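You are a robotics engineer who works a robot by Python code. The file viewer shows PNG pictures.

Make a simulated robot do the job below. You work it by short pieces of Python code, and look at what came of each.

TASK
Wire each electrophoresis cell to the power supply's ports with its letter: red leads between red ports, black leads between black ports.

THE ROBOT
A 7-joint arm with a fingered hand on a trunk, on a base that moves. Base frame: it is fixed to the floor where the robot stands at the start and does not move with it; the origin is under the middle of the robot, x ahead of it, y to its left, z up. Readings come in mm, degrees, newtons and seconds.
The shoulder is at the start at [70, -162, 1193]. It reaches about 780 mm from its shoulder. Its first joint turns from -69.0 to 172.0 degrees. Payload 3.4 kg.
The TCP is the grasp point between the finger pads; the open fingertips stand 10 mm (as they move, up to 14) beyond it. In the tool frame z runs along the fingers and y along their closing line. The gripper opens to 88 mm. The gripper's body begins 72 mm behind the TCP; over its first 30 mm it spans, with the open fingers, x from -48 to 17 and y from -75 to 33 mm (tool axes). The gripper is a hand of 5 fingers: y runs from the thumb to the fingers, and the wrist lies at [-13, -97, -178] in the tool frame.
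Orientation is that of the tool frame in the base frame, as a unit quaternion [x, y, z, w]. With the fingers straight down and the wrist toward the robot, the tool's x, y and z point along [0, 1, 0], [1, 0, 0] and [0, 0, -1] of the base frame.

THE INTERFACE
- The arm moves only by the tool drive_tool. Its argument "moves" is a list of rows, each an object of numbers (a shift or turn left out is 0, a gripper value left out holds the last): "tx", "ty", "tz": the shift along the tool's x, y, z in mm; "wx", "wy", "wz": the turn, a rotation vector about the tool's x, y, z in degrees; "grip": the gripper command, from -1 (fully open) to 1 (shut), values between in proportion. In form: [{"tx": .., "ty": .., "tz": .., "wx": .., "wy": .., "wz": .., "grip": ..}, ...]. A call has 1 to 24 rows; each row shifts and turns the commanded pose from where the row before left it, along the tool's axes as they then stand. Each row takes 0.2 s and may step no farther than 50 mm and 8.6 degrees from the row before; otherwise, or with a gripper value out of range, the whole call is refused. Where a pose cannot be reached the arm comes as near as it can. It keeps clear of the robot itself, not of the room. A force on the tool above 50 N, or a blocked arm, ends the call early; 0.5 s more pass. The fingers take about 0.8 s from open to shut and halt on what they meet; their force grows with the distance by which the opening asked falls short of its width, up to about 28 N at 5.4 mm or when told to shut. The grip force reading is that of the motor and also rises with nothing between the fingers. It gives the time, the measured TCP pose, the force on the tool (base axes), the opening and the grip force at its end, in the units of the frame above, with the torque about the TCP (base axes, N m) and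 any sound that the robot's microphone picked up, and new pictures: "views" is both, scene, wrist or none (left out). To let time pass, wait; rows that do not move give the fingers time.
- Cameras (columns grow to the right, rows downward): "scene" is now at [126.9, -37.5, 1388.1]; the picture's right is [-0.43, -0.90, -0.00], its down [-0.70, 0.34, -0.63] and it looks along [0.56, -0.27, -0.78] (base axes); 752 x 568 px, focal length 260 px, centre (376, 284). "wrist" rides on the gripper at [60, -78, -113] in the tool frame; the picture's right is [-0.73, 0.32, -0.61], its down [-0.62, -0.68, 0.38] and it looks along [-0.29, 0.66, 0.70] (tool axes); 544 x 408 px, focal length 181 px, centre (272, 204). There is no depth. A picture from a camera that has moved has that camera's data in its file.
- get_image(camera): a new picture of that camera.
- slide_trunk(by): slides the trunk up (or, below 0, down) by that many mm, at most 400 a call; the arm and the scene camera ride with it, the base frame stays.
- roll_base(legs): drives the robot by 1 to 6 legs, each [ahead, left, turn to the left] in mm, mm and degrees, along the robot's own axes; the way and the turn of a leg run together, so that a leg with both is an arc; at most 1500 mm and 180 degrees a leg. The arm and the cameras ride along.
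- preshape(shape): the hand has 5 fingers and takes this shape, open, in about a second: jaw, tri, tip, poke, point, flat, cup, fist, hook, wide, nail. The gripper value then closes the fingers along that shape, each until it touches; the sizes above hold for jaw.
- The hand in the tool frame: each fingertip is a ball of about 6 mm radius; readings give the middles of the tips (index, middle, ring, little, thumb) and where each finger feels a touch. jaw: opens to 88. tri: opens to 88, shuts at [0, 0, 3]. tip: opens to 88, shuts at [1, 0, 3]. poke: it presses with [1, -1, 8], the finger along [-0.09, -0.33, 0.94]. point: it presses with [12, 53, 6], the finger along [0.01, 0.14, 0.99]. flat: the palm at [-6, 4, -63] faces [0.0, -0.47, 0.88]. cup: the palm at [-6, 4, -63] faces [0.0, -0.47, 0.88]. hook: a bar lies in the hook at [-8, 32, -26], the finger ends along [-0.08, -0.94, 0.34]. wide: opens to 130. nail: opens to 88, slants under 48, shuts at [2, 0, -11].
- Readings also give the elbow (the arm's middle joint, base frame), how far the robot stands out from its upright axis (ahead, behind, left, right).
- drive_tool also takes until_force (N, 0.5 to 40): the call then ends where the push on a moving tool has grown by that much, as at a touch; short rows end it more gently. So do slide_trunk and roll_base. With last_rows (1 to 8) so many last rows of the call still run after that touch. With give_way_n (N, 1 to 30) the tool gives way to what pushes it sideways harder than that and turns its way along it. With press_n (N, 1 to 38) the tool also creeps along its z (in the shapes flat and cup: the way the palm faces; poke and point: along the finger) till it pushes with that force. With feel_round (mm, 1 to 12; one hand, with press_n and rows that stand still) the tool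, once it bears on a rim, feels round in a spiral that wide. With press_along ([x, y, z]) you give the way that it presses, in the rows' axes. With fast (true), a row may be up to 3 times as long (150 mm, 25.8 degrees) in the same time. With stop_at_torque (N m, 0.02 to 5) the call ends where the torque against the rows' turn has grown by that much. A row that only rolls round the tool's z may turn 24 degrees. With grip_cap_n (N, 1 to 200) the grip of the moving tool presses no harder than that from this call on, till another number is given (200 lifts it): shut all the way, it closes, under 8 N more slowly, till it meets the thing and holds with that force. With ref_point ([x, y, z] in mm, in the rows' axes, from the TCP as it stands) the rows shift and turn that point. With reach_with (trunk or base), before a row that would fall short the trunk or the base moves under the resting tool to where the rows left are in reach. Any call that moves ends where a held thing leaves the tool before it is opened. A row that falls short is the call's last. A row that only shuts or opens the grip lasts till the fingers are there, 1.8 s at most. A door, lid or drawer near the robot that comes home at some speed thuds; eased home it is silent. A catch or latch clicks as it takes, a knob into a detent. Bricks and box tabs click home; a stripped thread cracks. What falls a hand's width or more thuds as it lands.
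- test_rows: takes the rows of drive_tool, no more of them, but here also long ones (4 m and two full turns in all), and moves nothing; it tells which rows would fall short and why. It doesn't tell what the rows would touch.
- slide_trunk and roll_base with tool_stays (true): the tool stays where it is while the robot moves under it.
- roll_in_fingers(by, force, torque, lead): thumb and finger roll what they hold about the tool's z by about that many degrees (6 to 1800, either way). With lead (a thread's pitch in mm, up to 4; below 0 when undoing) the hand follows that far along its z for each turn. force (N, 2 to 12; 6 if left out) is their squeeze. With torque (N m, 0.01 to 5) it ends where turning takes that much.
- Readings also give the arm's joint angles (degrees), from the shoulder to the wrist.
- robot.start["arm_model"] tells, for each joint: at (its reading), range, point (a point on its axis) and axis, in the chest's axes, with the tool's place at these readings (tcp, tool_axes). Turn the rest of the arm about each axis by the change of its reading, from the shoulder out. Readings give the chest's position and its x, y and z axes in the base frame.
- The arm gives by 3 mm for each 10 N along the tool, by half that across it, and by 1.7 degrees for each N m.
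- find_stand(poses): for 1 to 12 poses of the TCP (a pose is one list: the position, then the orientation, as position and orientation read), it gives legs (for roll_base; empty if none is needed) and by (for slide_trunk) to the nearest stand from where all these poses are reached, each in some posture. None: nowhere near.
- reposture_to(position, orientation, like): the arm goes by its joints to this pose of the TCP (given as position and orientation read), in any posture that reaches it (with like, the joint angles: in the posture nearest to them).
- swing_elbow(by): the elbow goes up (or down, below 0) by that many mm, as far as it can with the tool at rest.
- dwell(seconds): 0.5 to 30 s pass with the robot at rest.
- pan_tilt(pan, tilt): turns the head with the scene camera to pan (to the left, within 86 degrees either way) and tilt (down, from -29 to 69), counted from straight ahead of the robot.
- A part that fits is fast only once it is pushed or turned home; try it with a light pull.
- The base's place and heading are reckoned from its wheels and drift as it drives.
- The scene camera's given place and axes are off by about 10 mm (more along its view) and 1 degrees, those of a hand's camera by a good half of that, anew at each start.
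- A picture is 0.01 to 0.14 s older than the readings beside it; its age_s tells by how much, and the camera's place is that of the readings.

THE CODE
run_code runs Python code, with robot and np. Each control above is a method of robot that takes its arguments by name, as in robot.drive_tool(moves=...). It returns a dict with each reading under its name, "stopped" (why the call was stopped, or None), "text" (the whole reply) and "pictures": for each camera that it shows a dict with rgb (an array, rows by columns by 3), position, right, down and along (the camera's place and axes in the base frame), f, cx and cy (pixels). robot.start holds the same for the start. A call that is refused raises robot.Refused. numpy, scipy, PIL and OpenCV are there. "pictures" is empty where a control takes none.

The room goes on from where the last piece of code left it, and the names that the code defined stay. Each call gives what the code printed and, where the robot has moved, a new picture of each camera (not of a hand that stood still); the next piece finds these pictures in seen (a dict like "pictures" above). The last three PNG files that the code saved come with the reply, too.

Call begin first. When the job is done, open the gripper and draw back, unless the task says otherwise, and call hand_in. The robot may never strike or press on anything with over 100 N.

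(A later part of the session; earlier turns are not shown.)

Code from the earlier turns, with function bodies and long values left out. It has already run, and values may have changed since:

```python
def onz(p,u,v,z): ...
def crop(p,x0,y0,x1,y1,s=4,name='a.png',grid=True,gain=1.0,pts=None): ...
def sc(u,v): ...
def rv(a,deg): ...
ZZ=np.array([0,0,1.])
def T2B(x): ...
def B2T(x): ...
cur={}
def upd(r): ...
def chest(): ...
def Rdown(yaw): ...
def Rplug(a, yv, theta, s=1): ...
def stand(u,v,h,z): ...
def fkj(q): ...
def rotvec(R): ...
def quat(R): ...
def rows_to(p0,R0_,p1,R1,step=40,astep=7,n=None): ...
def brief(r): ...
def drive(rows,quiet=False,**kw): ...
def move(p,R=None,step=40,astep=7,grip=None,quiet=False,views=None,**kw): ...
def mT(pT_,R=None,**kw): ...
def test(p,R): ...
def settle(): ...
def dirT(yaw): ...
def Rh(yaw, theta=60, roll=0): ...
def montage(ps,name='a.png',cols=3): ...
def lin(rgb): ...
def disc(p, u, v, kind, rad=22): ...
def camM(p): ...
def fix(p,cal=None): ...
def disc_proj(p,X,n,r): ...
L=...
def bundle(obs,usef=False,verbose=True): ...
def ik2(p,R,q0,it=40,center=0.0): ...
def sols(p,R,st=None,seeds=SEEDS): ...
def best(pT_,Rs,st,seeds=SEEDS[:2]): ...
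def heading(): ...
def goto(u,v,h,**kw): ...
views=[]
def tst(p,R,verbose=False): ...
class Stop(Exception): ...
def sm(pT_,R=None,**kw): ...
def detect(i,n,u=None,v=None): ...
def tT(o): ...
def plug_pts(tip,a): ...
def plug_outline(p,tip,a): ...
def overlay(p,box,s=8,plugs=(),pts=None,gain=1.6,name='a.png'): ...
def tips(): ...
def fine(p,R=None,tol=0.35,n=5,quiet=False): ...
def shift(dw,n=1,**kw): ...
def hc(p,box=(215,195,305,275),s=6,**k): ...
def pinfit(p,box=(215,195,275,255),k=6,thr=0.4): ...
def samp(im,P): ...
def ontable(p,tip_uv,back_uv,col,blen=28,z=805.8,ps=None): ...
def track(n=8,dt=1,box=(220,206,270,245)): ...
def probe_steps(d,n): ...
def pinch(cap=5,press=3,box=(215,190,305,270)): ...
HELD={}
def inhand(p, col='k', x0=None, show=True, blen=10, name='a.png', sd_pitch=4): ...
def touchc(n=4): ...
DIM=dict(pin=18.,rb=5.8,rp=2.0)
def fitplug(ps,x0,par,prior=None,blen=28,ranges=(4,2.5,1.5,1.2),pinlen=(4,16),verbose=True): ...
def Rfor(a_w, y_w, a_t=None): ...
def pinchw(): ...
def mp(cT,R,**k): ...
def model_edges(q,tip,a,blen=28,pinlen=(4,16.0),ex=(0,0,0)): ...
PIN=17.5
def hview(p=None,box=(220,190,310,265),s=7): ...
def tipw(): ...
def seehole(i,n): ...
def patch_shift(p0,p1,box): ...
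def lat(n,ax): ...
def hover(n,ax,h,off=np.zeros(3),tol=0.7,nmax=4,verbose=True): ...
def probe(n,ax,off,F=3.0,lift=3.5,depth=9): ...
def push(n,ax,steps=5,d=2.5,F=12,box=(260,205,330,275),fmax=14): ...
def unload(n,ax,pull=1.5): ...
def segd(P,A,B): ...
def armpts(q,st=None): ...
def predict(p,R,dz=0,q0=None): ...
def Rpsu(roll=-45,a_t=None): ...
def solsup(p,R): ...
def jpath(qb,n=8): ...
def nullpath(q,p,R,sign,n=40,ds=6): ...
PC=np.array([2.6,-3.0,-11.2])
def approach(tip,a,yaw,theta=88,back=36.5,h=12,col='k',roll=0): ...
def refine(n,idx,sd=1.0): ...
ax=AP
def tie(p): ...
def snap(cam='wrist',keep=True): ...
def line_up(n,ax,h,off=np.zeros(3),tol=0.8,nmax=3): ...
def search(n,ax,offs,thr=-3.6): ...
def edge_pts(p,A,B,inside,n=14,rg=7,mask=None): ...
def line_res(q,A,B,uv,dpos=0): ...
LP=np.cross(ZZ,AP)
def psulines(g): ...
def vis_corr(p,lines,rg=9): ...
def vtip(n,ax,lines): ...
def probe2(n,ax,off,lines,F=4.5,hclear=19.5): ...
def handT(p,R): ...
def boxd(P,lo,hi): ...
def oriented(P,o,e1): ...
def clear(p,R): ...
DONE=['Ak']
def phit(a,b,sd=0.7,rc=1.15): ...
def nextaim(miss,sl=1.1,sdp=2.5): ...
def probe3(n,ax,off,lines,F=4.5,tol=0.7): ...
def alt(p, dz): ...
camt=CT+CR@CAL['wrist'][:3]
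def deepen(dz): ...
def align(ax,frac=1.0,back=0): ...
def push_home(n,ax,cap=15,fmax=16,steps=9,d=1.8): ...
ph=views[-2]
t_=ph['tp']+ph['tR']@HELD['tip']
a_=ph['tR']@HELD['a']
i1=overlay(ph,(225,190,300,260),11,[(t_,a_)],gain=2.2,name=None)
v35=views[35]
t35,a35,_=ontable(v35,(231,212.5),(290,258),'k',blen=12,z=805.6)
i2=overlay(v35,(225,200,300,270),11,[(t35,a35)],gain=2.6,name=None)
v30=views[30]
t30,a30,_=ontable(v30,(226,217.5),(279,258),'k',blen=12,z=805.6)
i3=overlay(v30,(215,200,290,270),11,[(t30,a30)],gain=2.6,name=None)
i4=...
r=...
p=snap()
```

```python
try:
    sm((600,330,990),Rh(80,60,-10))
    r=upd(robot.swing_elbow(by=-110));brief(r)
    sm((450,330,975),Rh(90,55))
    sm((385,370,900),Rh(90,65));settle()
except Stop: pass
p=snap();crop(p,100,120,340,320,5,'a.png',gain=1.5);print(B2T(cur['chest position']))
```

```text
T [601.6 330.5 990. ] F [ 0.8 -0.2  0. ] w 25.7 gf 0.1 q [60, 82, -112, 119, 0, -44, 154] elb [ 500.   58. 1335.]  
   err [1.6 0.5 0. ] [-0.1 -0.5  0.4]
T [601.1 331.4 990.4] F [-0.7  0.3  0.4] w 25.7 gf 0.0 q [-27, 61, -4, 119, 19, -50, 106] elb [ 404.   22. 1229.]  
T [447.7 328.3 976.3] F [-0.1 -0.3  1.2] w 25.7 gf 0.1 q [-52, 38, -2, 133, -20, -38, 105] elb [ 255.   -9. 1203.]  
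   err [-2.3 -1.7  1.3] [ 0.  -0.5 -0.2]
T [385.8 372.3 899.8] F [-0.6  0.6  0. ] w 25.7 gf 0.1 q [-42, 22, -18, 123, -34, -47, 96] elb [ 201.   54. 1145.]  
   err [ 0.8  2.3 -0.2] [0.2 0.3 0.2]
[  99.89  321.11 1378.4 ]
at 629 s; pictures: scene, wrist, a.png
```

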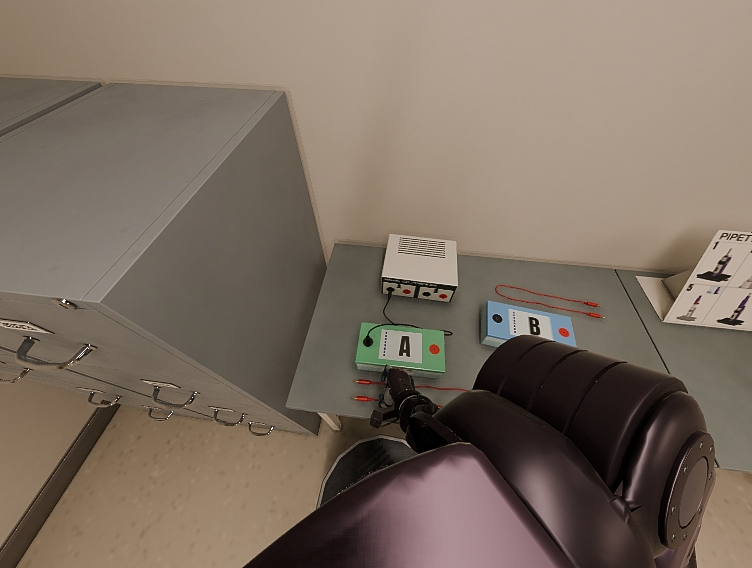

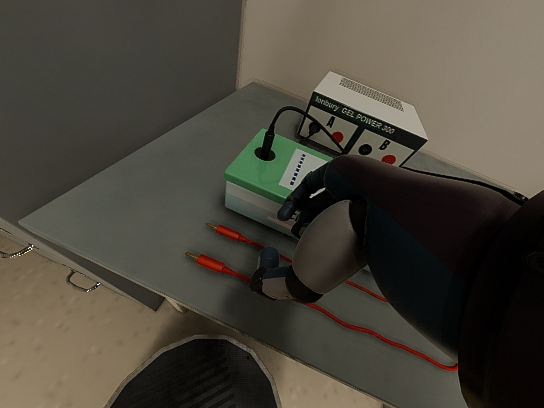

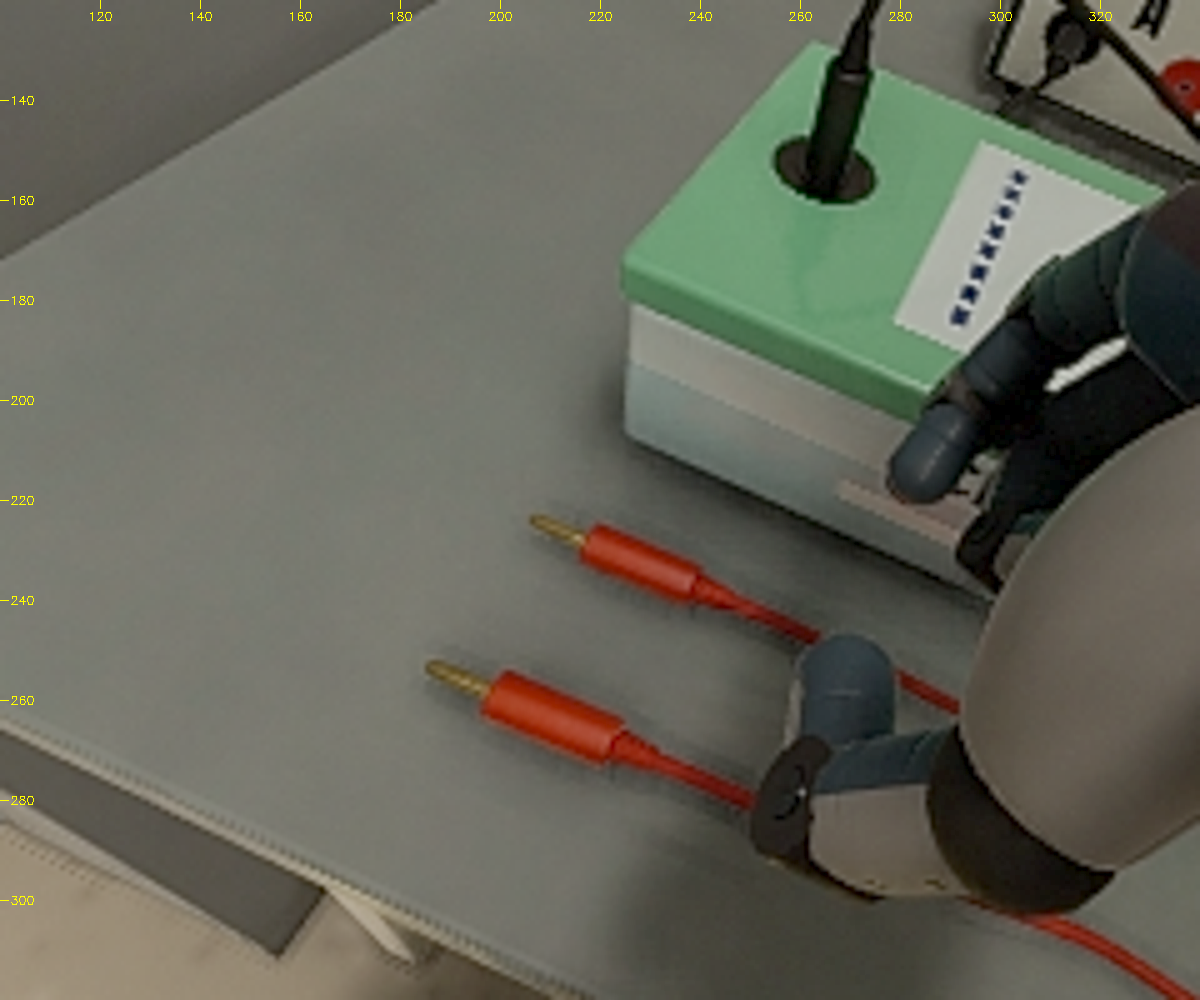

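```python
tO,aO,yO=ontable(p,(185,253),(231,271.5),'r',z=805.6);tI,aI,yI=ontable(p,(206,223.5),(246,240),'r',z=805.6)
q=fix(p);print('lid FL',B2T(onz(q,224.5,172,876)),'lid BL',B2T(onz(q,262,128.3,876)),'lid front',B2T(onz(q,286,198.5,876)),'tank',B2T(onz(q,225,206.5,800)),B2T(onz(q,290,236.5,800)))
Rp=Rh(yO,88);tg=tO-aO*36-Rp@PC;print(clear(tg,Rp),predict(tg,Rp))
tg,Rp=approach(tO,aO,yO,back=36,col='r')
```

```text
fit med px 0.11 n [56] dims [-0.1   0.05  0.06]
plug tip [375.9  453.05] yaw 92.3
fit med px 0.12 n [56] dims [-0.11  0.19  0.2 ]
plug tip [420.28 454.89] yaw 92.1
lid FL [452.   448.45 876.  ] lid BL [571.37 449.74 876.  ] lid front [452.75 372.75 876.  ] tank [460.73 449.27 800.  ] [459.29 343.88 800.  ]
{'table': (-3, 0), 'cellA': (32, 2)} (array([-21.,   9., -29.,  94., -42., -62.,  88.]), np.float64(0.0), array([ 216.,  164., 1083.]), array([284., 392., 972.]), [233, 274, 453, 521])
fit med px 0.11 n [34] dims [-0.13  0.32  0.37]
plug tip [374.22 451.52] yaw 93.5
T [381.  417.3 806.6] F [-0.1  0.2  0.4] w 21.2 gf 0.0 q [-22, 10, -30, 97, -42, -64, 87] elb [ 219.  163. 1086.]  
   err [2.3 3.8 0.3] [ 0.3 -0.3  0.1]
fit med px 0.1 n [34] dims [-0.1   0.34  0.75]
plug tip [375.05 451.35] yaw 93.1
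T [378.  411.9 806.9] F [-0.9  0.5  0.8] w 21.2 gf 0.1 q [-22, 10, -30, 98, -41, -65, 87] elb [ 219.  158. 1085.]  
   err [-1.6 -1.4  0.6] [-0.2  0.2  0.2]
plug at pinch, tool frame [  3.45  -1.57 -11.17] [1.7, 17.3, -9.8] [2.7, -16.9, -11.6]
at 634 s; pictures: scene, wrist, a.png
```

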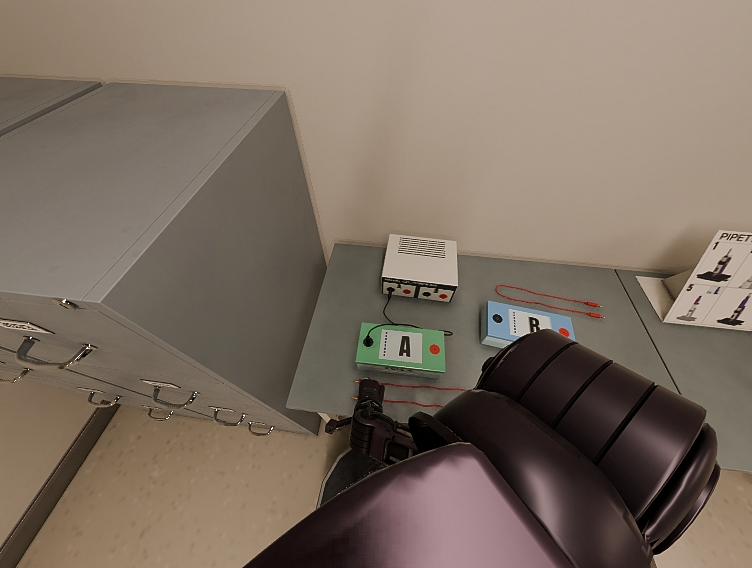

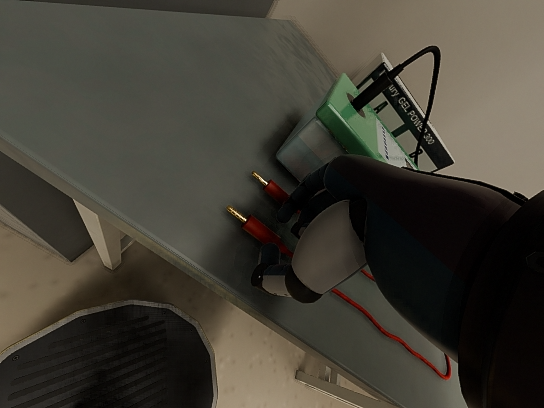

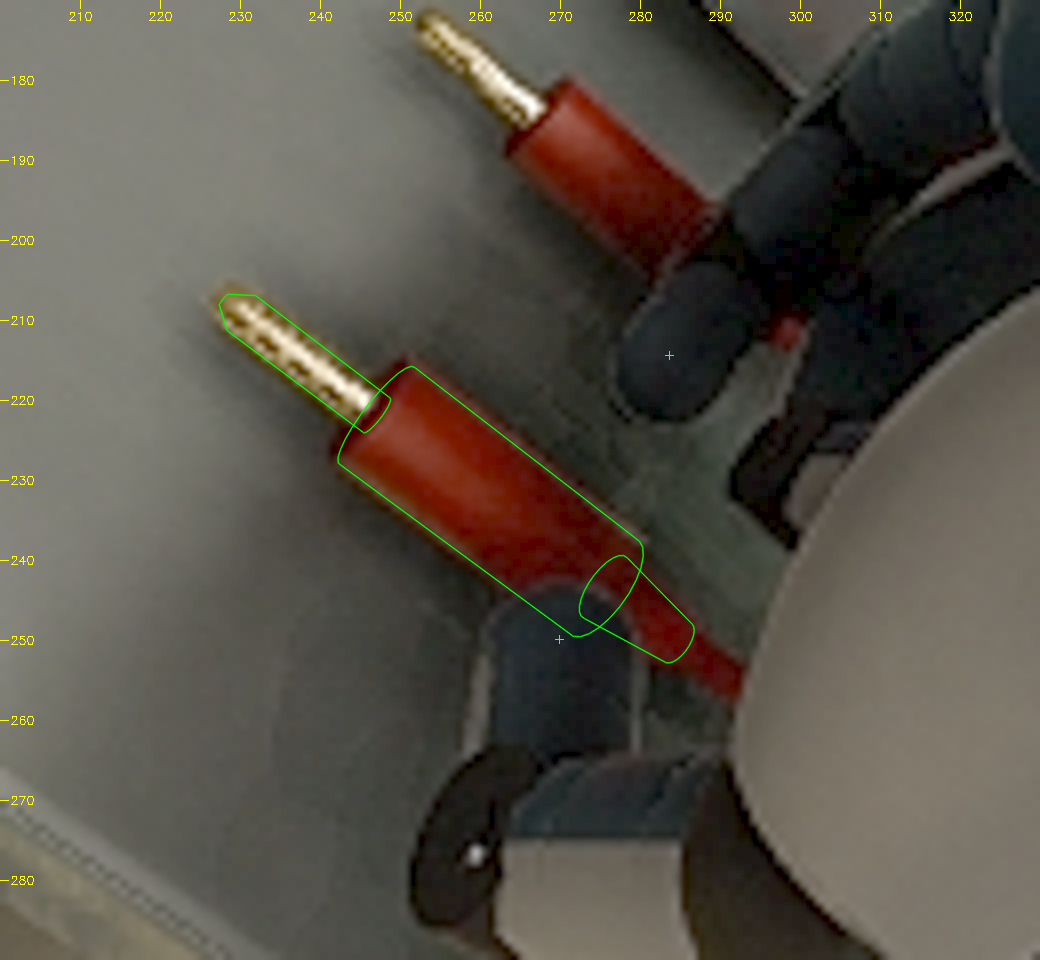

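```python
shift(cur['R']@np.array([1.5,1.5,0]),1)
def pinch(cap=5,press=3,box=(215,190,305,270),col='k',back=35):
    r=shift([0,0,-16],16,until_force=1.5,quiet=True);print('down',B2T(cur['p']),r['stopped'] and r['stopped'][:20],r.get('touch'))
    dn=(cur['R'].T@(-ZZ)).tolist()
    r=drive([{},{}],press_n=press,press_along=dn)
    r=drive([{'grip':1},{},{}],grip_cap_n=cap,press_n=press,press_along=dn);print(cur['fingertips'][0],cur['fingertips'][4])
    global pflat
    pflat=snap();ims=[hc(pflat,box,s=7,pts=tips()[[0,4]])]
    r=shift([0,0,12],2,quiet=True);r=drive([{'grip':1},{},{}],grip_cap_n=10)
    if r['width']>1 and r['touch'][0] and r['touch'][4]:
        HELD['c']=touchc();print('pinch point',HELD['c']);HELD['col']=col;HELD['x']=np.array([HELD['c'][1],HELD['c'][2],back,0,-2])
        ims.append(hview(box=box))
    montage(ims,cols=2)
pinch(press=3.5,col='r')
```

```text
T [380.8 411.6 805.5] F [0.1 0.2 0.6] w 21.2 gf 0.0 q [-22, 10, -30, 97, -41, -65, 86] elb [ 219.  159. 1086.]  
down [380.   413.32 794.5 ] stopped in row 13: t None
T [380.8 413.1 794.4] F [ 0.7 -0.3  2. ] w 22.5 gf 0.1 q [-20, 11, -32, 94, -41, -64, 90] elb [ 228.  161. 1084.]  ['touch: [[4.8, 14.1, -4.6], -, -, -, [-0.9, -13.3, -5.7]]']
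T [379.9 413.  794.1] F [0.6 0.  2.6] w 11.3 gf 5.4 q [-20, 11, -32, 94, -41, -64, 90] elb [ 228.  161. 1084.]  ['touch: [[4.5, 6.7, -9.7], -, -, -, [2.7, -8.3, -11.2]]']
[3.5, 9.4, -11.2] [2.3, -13.0, -12.9]
T [378.6 412.5 804.6] F [-0.1 -0.7 -0.1] w 7.0 gf 10.0 q [-21, 12, -32, 97, -40, -66, 88] elb [ 228.  159. 1086.]  ['touch: [[3.1, 4.5, -11.3], -, -, -, [2.5, -6.4, -12.0]]']
pinch point [  2.8   -1.45 -11.26]
   held [ -2.7 -11.   38.    3.1  -6.5] tip [40.5 -7.  -8.9] touch [3.8, 3.4, -11.5] [1.5, -6.5, -11.9] w 6.2
at 643 s; pictures: scene, wrist, a.png
```

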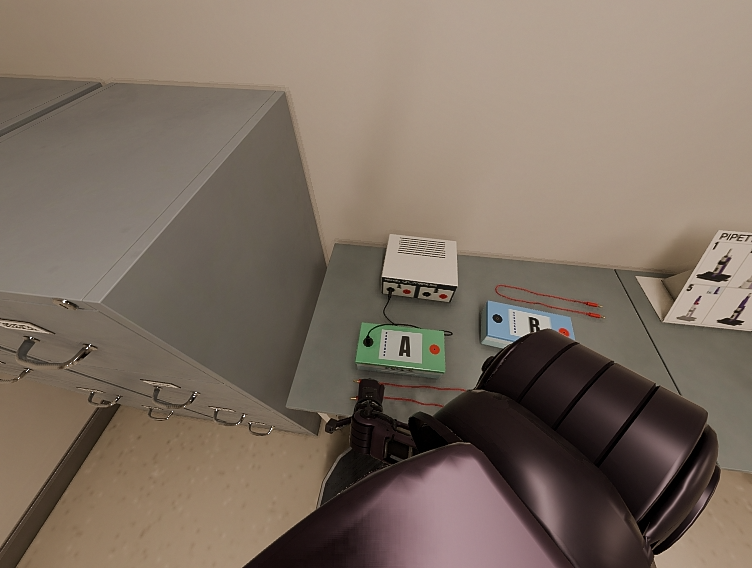

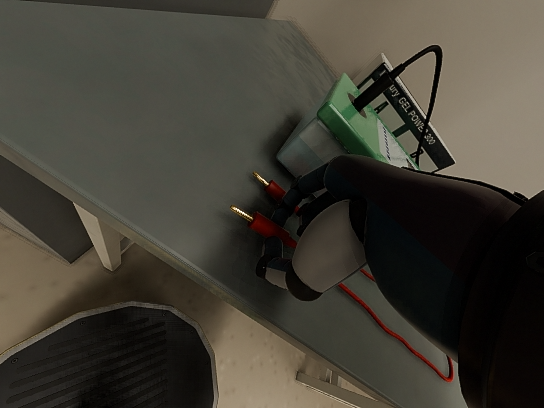

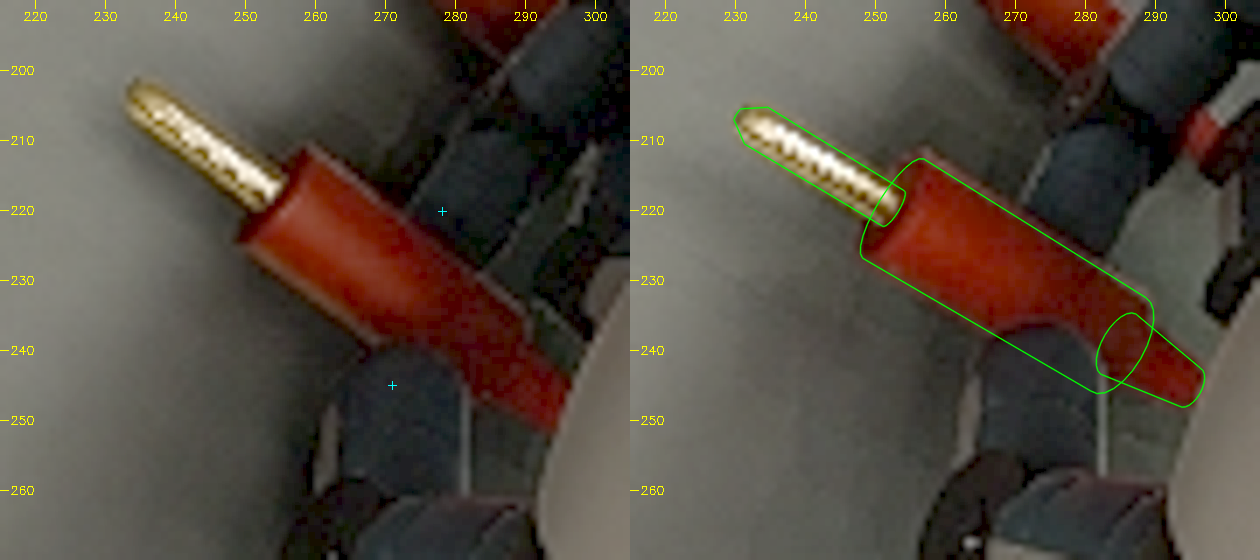

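```python
xs=HELD['x'].copy();inhand(pflat,col='r',blen=0,sd_pitch=8,name=None);print('flat: tip z',(pflat['tp']+pflat['tR']@HELD['tip'])[2]);HELD['x']=xs
Rc=Rplug(-ZZ,dirT(100),88)
ims=[]
try:
    for cT,R in [((385,400,860),Rh(95,80)),((410,350,925),Rplug(dirT(115)-0.4*ZZ,dirT(30),80)),((460,290,970),Rplug(dirT(140)-1.3*ZZ,dirT(60),80)),((508,238,985),Rc)]:
        mp(cT,R,step=15,astep=4,quiet=True);r=settle();brief(r);ims.append(hview(box=(215,185,305,260)))
except Stop: brief(cur)
montage(ims,cols=2)
```

```text
fit med px 0.14 n [40] dims [-0.37  0.35  0.75]
in hand [ -2.32 -10.96  37.     2.78  -2.02] tip [39.74 -3.63 -9.16]
flat: tip z 805.7094518284786
T [387.2 399.1 849.4] F [ 0.   0.3 -0.2] w 6.2 gf 10.2 q [-28, 19, -29, 111, -35, -61, 88] elb [ 234.  105. 1108.]  ['touch: [[5.2, 4.2, -10.6], -, -, -, [3.7, -6.9, -10.9]]']
   held [ -1.9 -11.   44.9   2.6  -4.8] tip [47.5 -5.6 -8.9] touch [5.2, 4.2, -10.6] [3.7, -6.9, -10.9] w 6.2
T [413.1 346.4 915.2] F [-0.2 -0.2 -0.2] w 6.2 gf 9.9 q [-31, 27, -26, 128, -31, -74, 54] elb [ 250.   71. 1124.]  ['touch: [[4.7, 4.2, -10.8], -, -, -, [4.0, -6.7, -10.8]]']
   held [ -2.7 -11.3  38.9   0.3  -1.5] tip [ 41.7  -3.8 -11.1] touch [4.7, 4.2, -10.8] [4.0, -6.7, -10.8] w 6.2
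T [471.8 287.5 964.4] F [ 0.   0.1 -0.4] w 5.8 gf 9.8 q [-40, 40, -23, 131, -49, -64, 36] elb [ 287.   14. 1175.]  ['touch: [[3.2, 3.5, -11.2], -, -, -, [3.7, -7.8, -11.1]]']
   held [ -2.9 -10.7  38.4  -3.3   5.4] tip [ 40.9   0.7 -12.9] touch [3.2, 3.5, -11.2] [3.7, -7.8, -11.1] w 5.8
T [516.5 240.4 986.3] F [ 0.2  0.1 -0.1] w 5.9 gf 10.1 q [-46, 57, -28, 101, -114, -62, 66] elb [ 345.  -11. 1237.]  ['touch: [[2.0, 3.7, -10.9], -, -, -, [1.0, -7.9, -10.6]]']
   held [ -2.9 -10.8  36.6   2.7  -1.1] tip [39.3 -3.5 -9.1] touch [2.0, 3.7, -10.9] [1.0, -7.9, -10.6] w 5.9
at 655 s; pictures: scene, wrist, a.png
```

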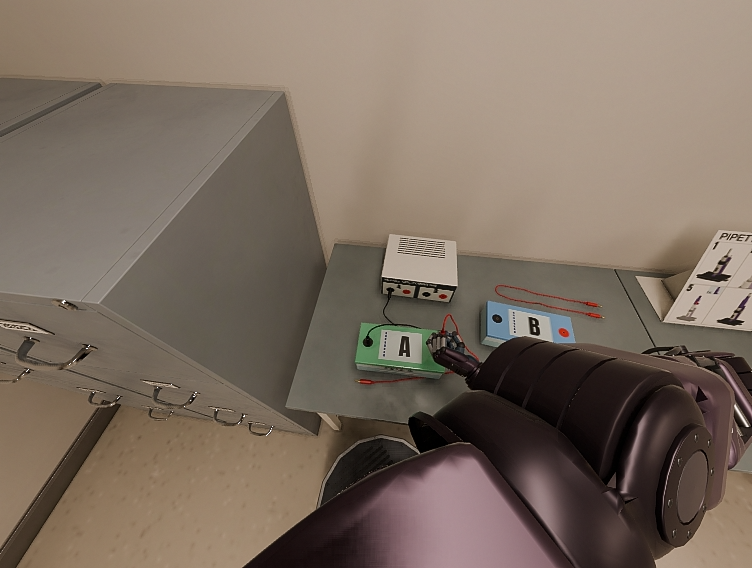

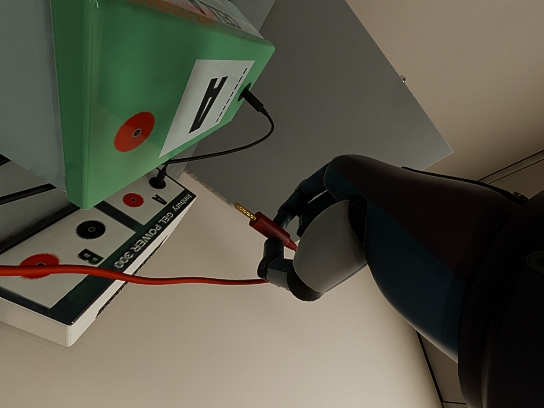

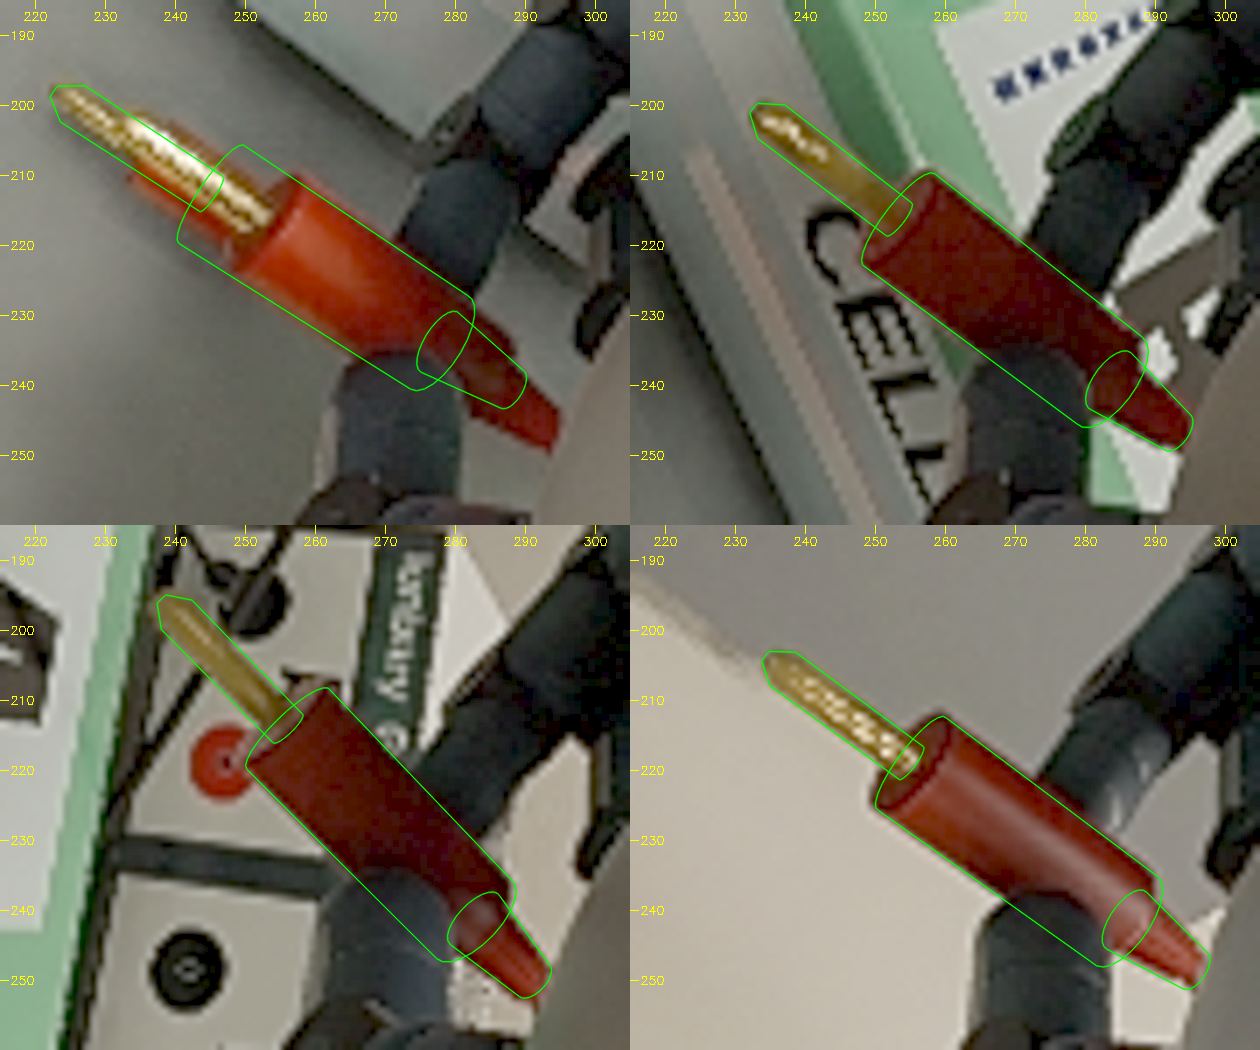

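```python
ax=-ZZ;n='Ar';i0=len(views)-1;ims=[]
for h in (60,50,42):
    Rc=Rfor(ax,dirT(100))
    sm(B2T(L[n]-ax*h-Rc@HELD['tip']),Rc,step=10,astep=3,quiet=True);settle();ims.append(hview(box=(215,185,305,260)));seehole(len(views)-1,n)
refine(n,range(i0,len(views)))
Rc=Rfor(ax,dirT(100));pp=L[n]+ax*PIN-Rc@HELD['tip'];print(clear(pp,Rc),predict(pp,Rc),tst(pp,Rc)['text'][:60])
line_up(n,ax,16);settle();ims.append(hview(box=(215,185,305,260)))
montage(ims,cols=2)
```

```text
held [ -2.8 -10.9  36.6   1.   -0.8] tip [ 39.4  -3.3 -10.2] touch [3.2, 3.5, -10.8] [2.3, -7.1, -11.3] w 5.9
Ar view 89 resid px [1.86 1.07] area 0.96 ok True
   held [ -2.8 -11.   36.5   1.2  -0.7] tip [ 39.3  -3.3 -10.2] touch [2.4, 4.3, -10.8] [2.4, -6.6, -11.7] w 5.9
Ar view 90 resid px [ 3.21 -0.51] area 0.93 ok True
   held [ -2.8 -11.   36.8   1.1  -0.7] tip [ 39.6  -3.3 -10.2] touch [2.6, 3.8, -10.7] [2.1, -7.0, -11.3] w 5.9
Ar view 91 resid px [3.76 3.16] area 0.89 ok True
Ar 4 shift [-0.07  0.17  1.27] resid mm [ 0.6 -0.5  0.3  0.2 -0.5  1.1 -1.  -1.2]
{'table': (21, 19), 'cellA': (3, 3)} (array([ -29.,   43.,  -37.,   72., -127.,  -67.,   80.]), np.float64(0.0), array([ 323.,   35., 1161.]), array([363., 114., 914.]), [340, 192, 275, 349]) every row is in reach
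fingertips at the last pose, as now be
lined [ 0.2 -0.6  0. ] 17.5
   held [ -1.9 -10.7  38.3  -6.9   1.1] tip [ 40.8  -1.2 -15.3] touch [2.9, 4.7, -11.1] [2.6, -7.7, -11.6] w 6.2
at 661 s; pictures: scene, wrist, a.png
```

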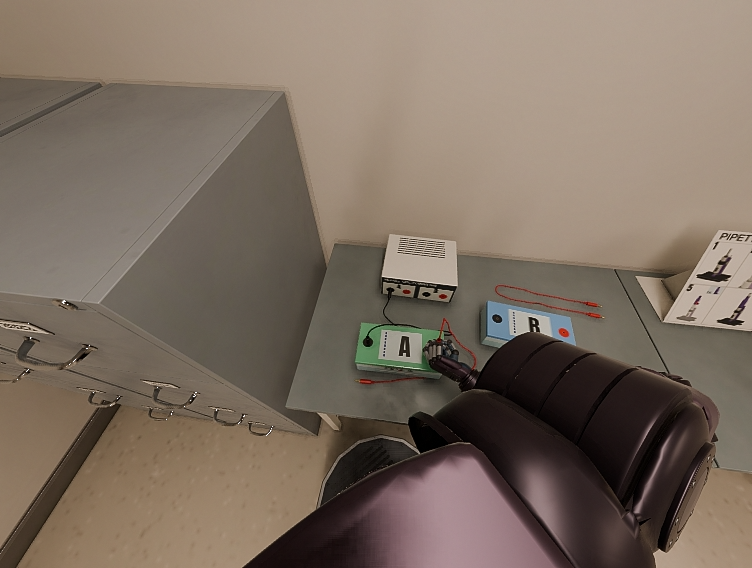

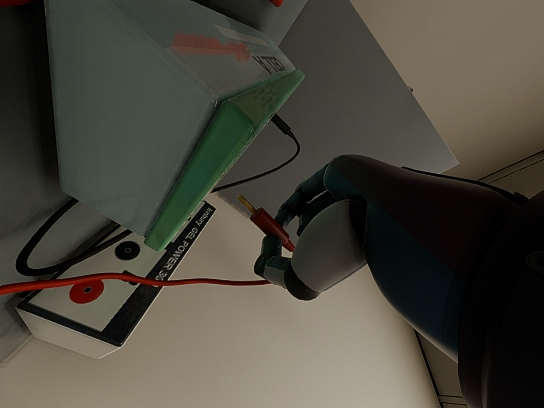

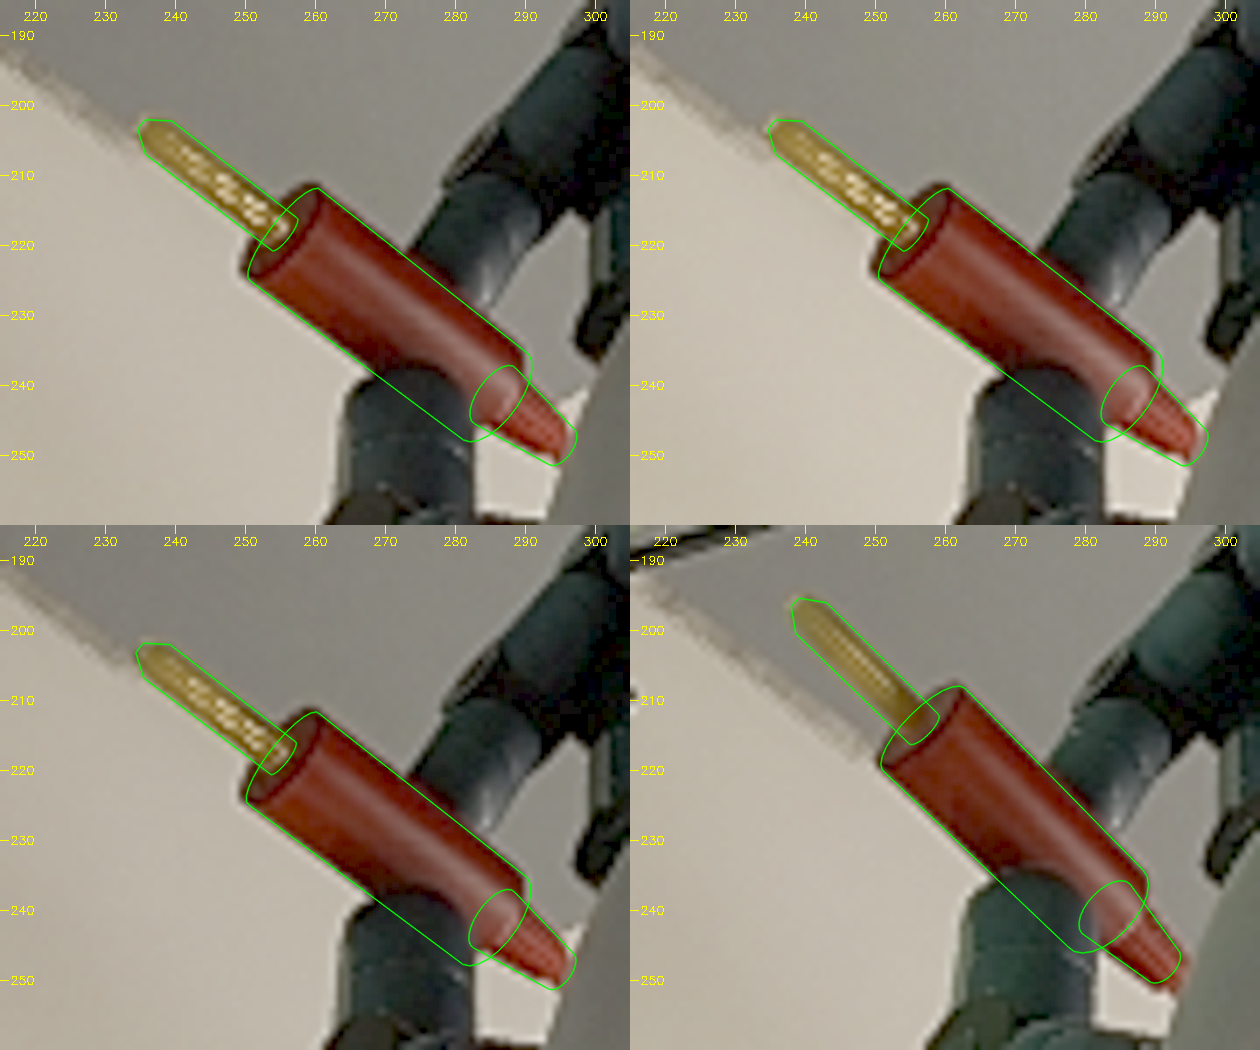

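```python
def ptip(n,ax,p):
    e=p['tp']+p['tR']@HELD['tip']-L[n];return e-ax*(e@ax),-(e@ax)
def both(n,ax,p):
    e1,h1=ptip(n,ax,p);e2,h2=lat(n,ax);return (e1+e2)/2,(h1+h2)/2
def probe4(n,ax,off,hvis,F=4.5,tol=0.8):
    e,hh=lat(n,ax)
    if hh<hvis-2: shift(ax*(hh-hvis),max(1,int((hvis-hh)/6)),quiet=True)
    for i in range(6):
        drive([{}],quiet=True);p=snap(keep=False);e,hh=both(n,ax,p)
        if hh>hvis-1.5: inhand(p,col=HELD['col'],sd_pitch=6,blen=0,show=False)
        e,hh=both(n,ax,p);e=e-off
        if np.linalg.norm(e)<tol and hh<hvis+3: break
        shift(-e*0.85+ax*(hh-hvis),max(1,int(abs(hh-hvis)/7)),quiet=True)
    im=overlay(p,(215,185,305,260),5,[(p['tp']+p['tR']@HELD['tip'],p['tR']@HELD['a'])],gain=2,name=None)
    if hh>6: shift(ax*(hh-3.5),2,quiet=True)
    r=shift(ax*12,12,until_force=F,quiet=True);st=r['stopped'];ha=lat(n,ax)[1];r=settle();p=snap(keep=False)
    e1,h1=both(n,ax,p);h1=(2*h1+ha)/3
    print(' held',HELD['x'].round(1),'aim',B2T(off).round(1),'from',B2T(e+off).round(1),'at',B2T(e1).round(1),'h',round(h1,1),'F',B2T(r['mean force']).round(1),(st or '')[:18],'w',r['width'])
    return h1,[im,overlay(p,(215,185,305,260),5,gain=2,name=None)],e1
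def raydir(ax):
    d=cur['R']@(HELD['tip']-camt);d=d-ax*(d@ax);return d/np.linalg.norm(d)
Rc=Rfor(ax,dirT(100),HELD['a']*0.6+np.array([0.4,0,0]))
sm(B2T(L[n]-ax*14-Rc@HELD['tip']),Rc,step=10,astep=3,quiet=True)
ims=[]
for o in (0,-2,2):
    h,im,e1=probe4(n,ax,raydir(ax)*o,11);ims+=im
    if h<-3.5 or cur['width']<1: break
montage(ims,cols=2)
```

```text
held [ -2.4 -10.9  38.   -2.6  -4.1] aim [0. 0. 0.] from [-0.5 -0.3  0. ] at [0.2 0.7 0. ] h 0.3 F [0.2 0.2 3.9] stopped in row 7:  w 5.9
 held [ -2.5 -10.6  37.4  -6.   -2.2] aim [-1.4 -1.5  0. ] from [ 1.  -3.2  0. ] at [-2.2 -2.3  0. ] h -0.0 F [-0.4  0.1  3. ] stopped in row 7:  w 5.9
 held [ -2.8 -10.5  38.1  -6.   -0.2] aim [1.3 1.5 0. ] from [1.2 0.4 0. ] at [0.7 1.9 0. ] h -5.3 F [-0.5 -0.5  3. ] stopped in row 11: w 5.4
at 688 s; pictures: scene, wrist, a.png
```

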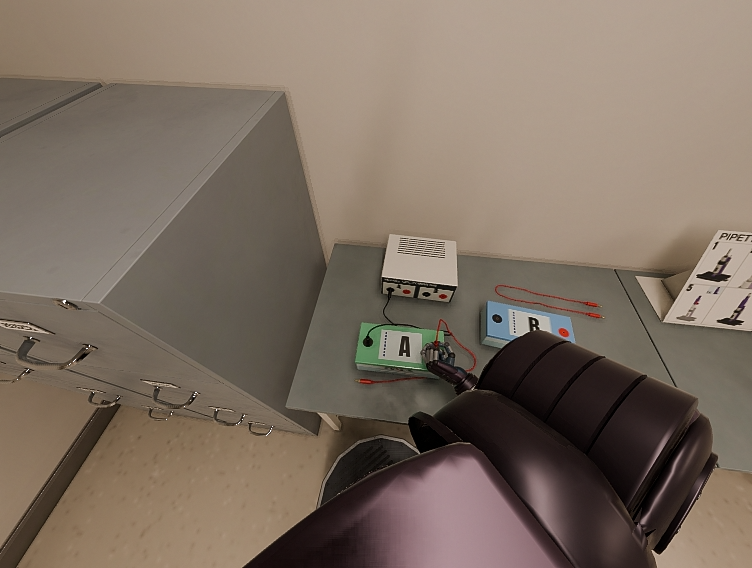

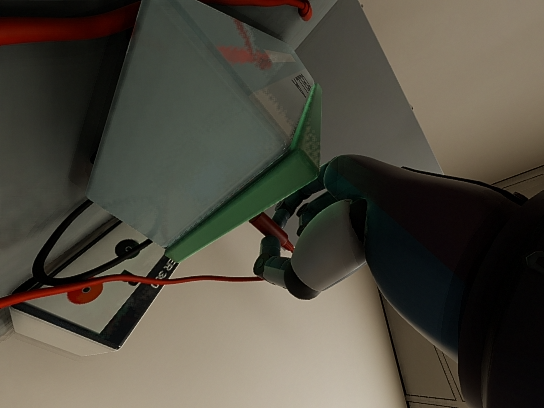

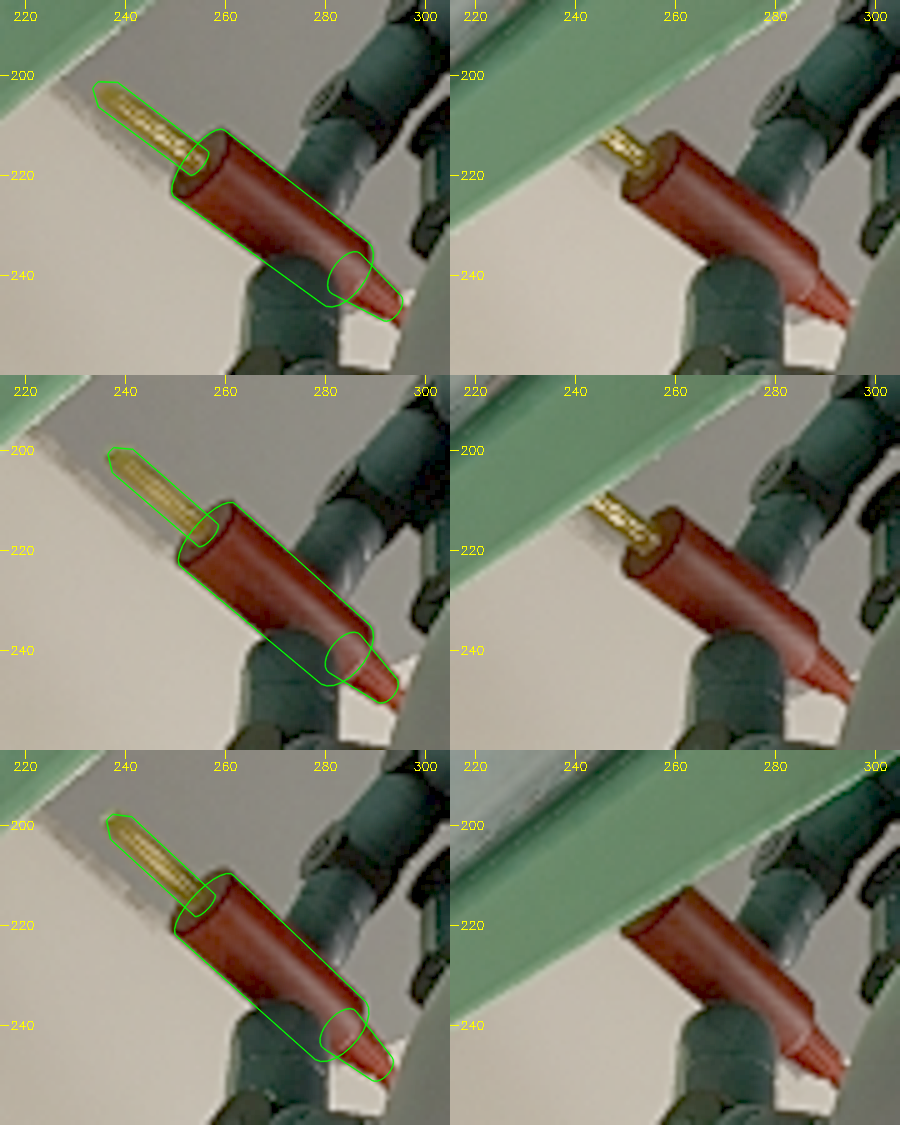

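```python
print(B2T(cur['R']@HELD['a']))
r=align(ax,0.6,3)
push(n,ax,2,d=2.5,F=6,box=(230,190,310,270),fmax=8)
ok=push_home(n,ax);print(ok)
```

```text
[-0.03 -0.02 -1.  ]
turn [ 0.06 -0.99  0.55]
T [522.  242.5 914.2] F [ 0.4 -0.7  2.4] w 5.3 gf 9.6 q [-28, 43, -38, 71, -128, -72, 76] elb [ 323.   41. 1159.]  ['touch: [[4.5, 4.1, -10.8], -, -, -, [4.0, -7.4, -10.6]]']
at [0.3 0.7 0. ] h -6.2 F [0.1 0.2 2.6] tq [ 0.03  0.03 -0.  ]    w 5.3 9.8 [[4.0, 3.1, -10.6], None, None, None, [3.5, -7.6, -11.4]]
at [1.7 1.5 0. ] h -9.9 F [-0.3 -0.4  3.5] tq [ 0.01  0.03 -0.01]    w 6.0 9.9 [[4.5, 4.3, -10.6], None, None, None, [3.7, -8.3, -11.2]]
at [0.7 1.3 0. ] h -9.9 F [ 0.1 -0.4  6. ] tq [-0.02  0.08 -0.02]  w 5.2 15.0 [3.5, 3.6, -10.4] [3.9, -6.8, -10.7]
at [1.3 0.9 0. ] h -10.4 F [-0.9 -1.7  8.6] tq [ 0.01  0.08 -0.  ]  w 5.1 15.1 [3.7, 4.2, -9.9] [2.6, -8.0, -10.7]
at [-0.1  0.5  0. ] h -12.4 F [-0.1 -2.5 10.6] tq [ 0.04  0.13 -0.01]  w 5.0 14.8 [4.4, 4.9, -10.1] [3.0, -8.1, -11.0]
at [1.2 0.6 0. ] h -14.5 F [-0.8 -2.4 13.3] tq [-0.02  0.12 -0.02]  w 5.0 15.4 [4.2, 3.9, -10.2] [3.1, -8.4, -11.2]
at [0.3 1.7 0. ] h -14.0 F [-0.6 -3.4 15.4] tq [-0.02  0.18 -0.02]  w 4.8 14.3 [4.3, 3.9, -10.3] [1.8, -7.7, -10.5]
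at [0.4 1.2 0. ] h -18.6 F [-0.9 -1.2 12.3] tq [-0.02  0.3  -0.07] snap w 4.8 15.0 [4.1, 4.7, -10.2] [2.1, -6.8, -11.3]
True
at 699 s; pictures: scene, wrist, a.png
```

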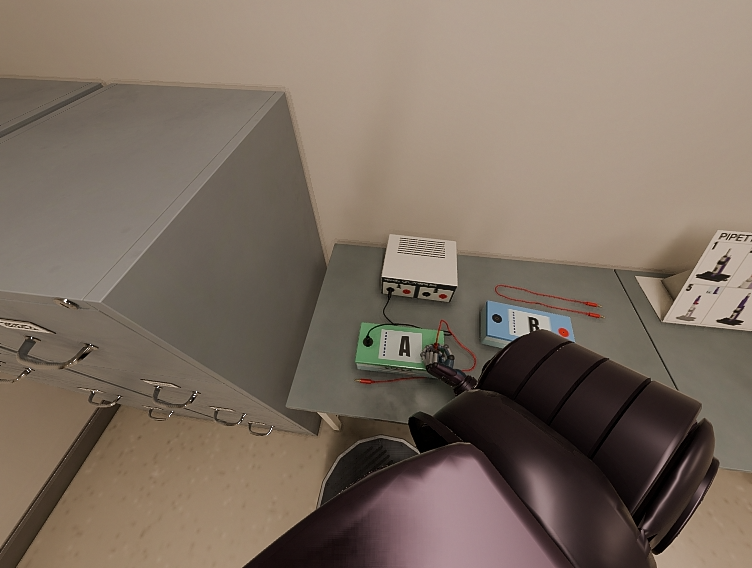

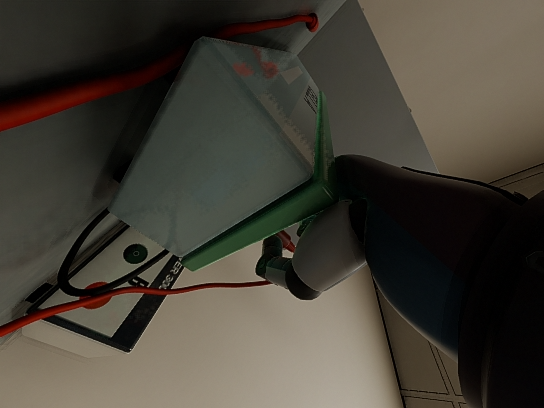

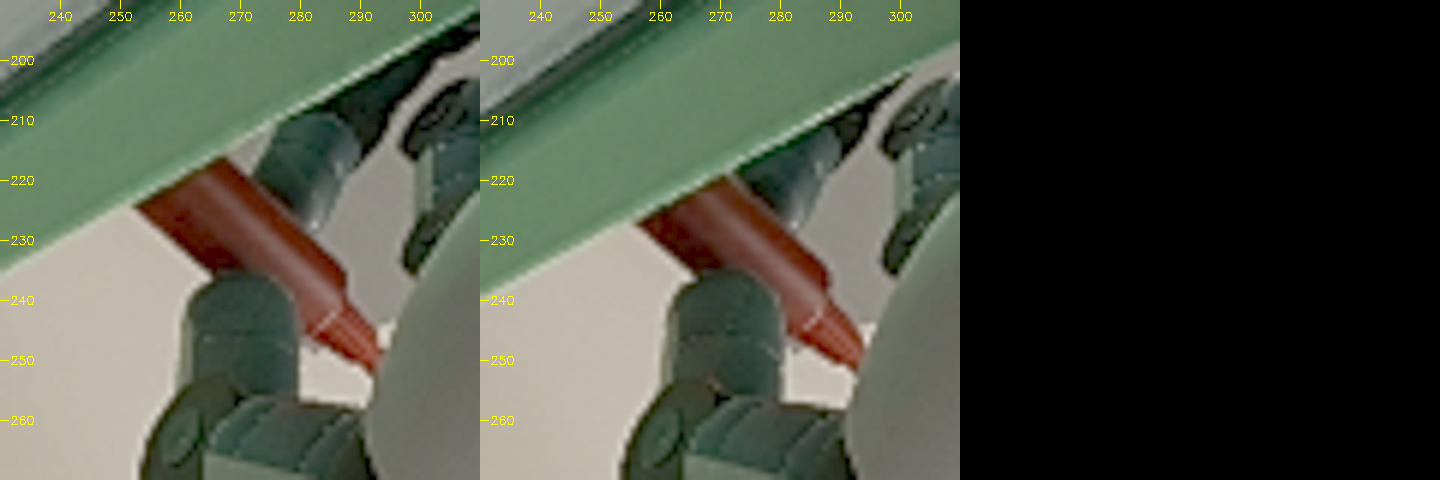

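```python
def release_cell(n):
    ax=-ZZ
    unload(n,ax)
    shift(ax*0.5,1,quiet=True)
    r=drive([{'grip':0.8},{'grip':0.6},{'grip':0.4},{}])
    r=shift(-ax*6-cur['R'][:,2]*8,2,quiet=True)
    r=shift(-ax*20-cur['R'][:,2]*14,3,quiet=True)
    r=shift(-ax*22,2);settle()
    p=snap();overlay(p,(150,120,310,270),7,[(L[n]+ax*PIN,ax)],gain=1.8)
    DONE.append(n)
release_cell('Ar')
```

```text
h -18.7 F [-1.  -1.5 11.7] 
  h -16.9 F [-1.5 -2.4  6.9] 
  h -17.1 F [ 0.2 -2.6  1.5] 
  h -16.9 F [-0.7 -2.6 -1.4] 
  h -15.7 F [-1.2 -2.5 -2.3] 
T [522.2 243.4 903.9] F [-0.3 -0.7 -0.3] w 25.6 gf 0.1 q [-26, 41, -39, 67, -129, -73, 78] elb [ 320.   48. 1149.]  
T [498.4 238.6 949.1] F [ 0.4 -1.   0.7] w 25.6 gf 0.1 q [-36, 47, -36, 85, -125, -71, 69] elb [ 319.   12. 1187.]
at 709 s; pictures: scene, wrist, a.png
```

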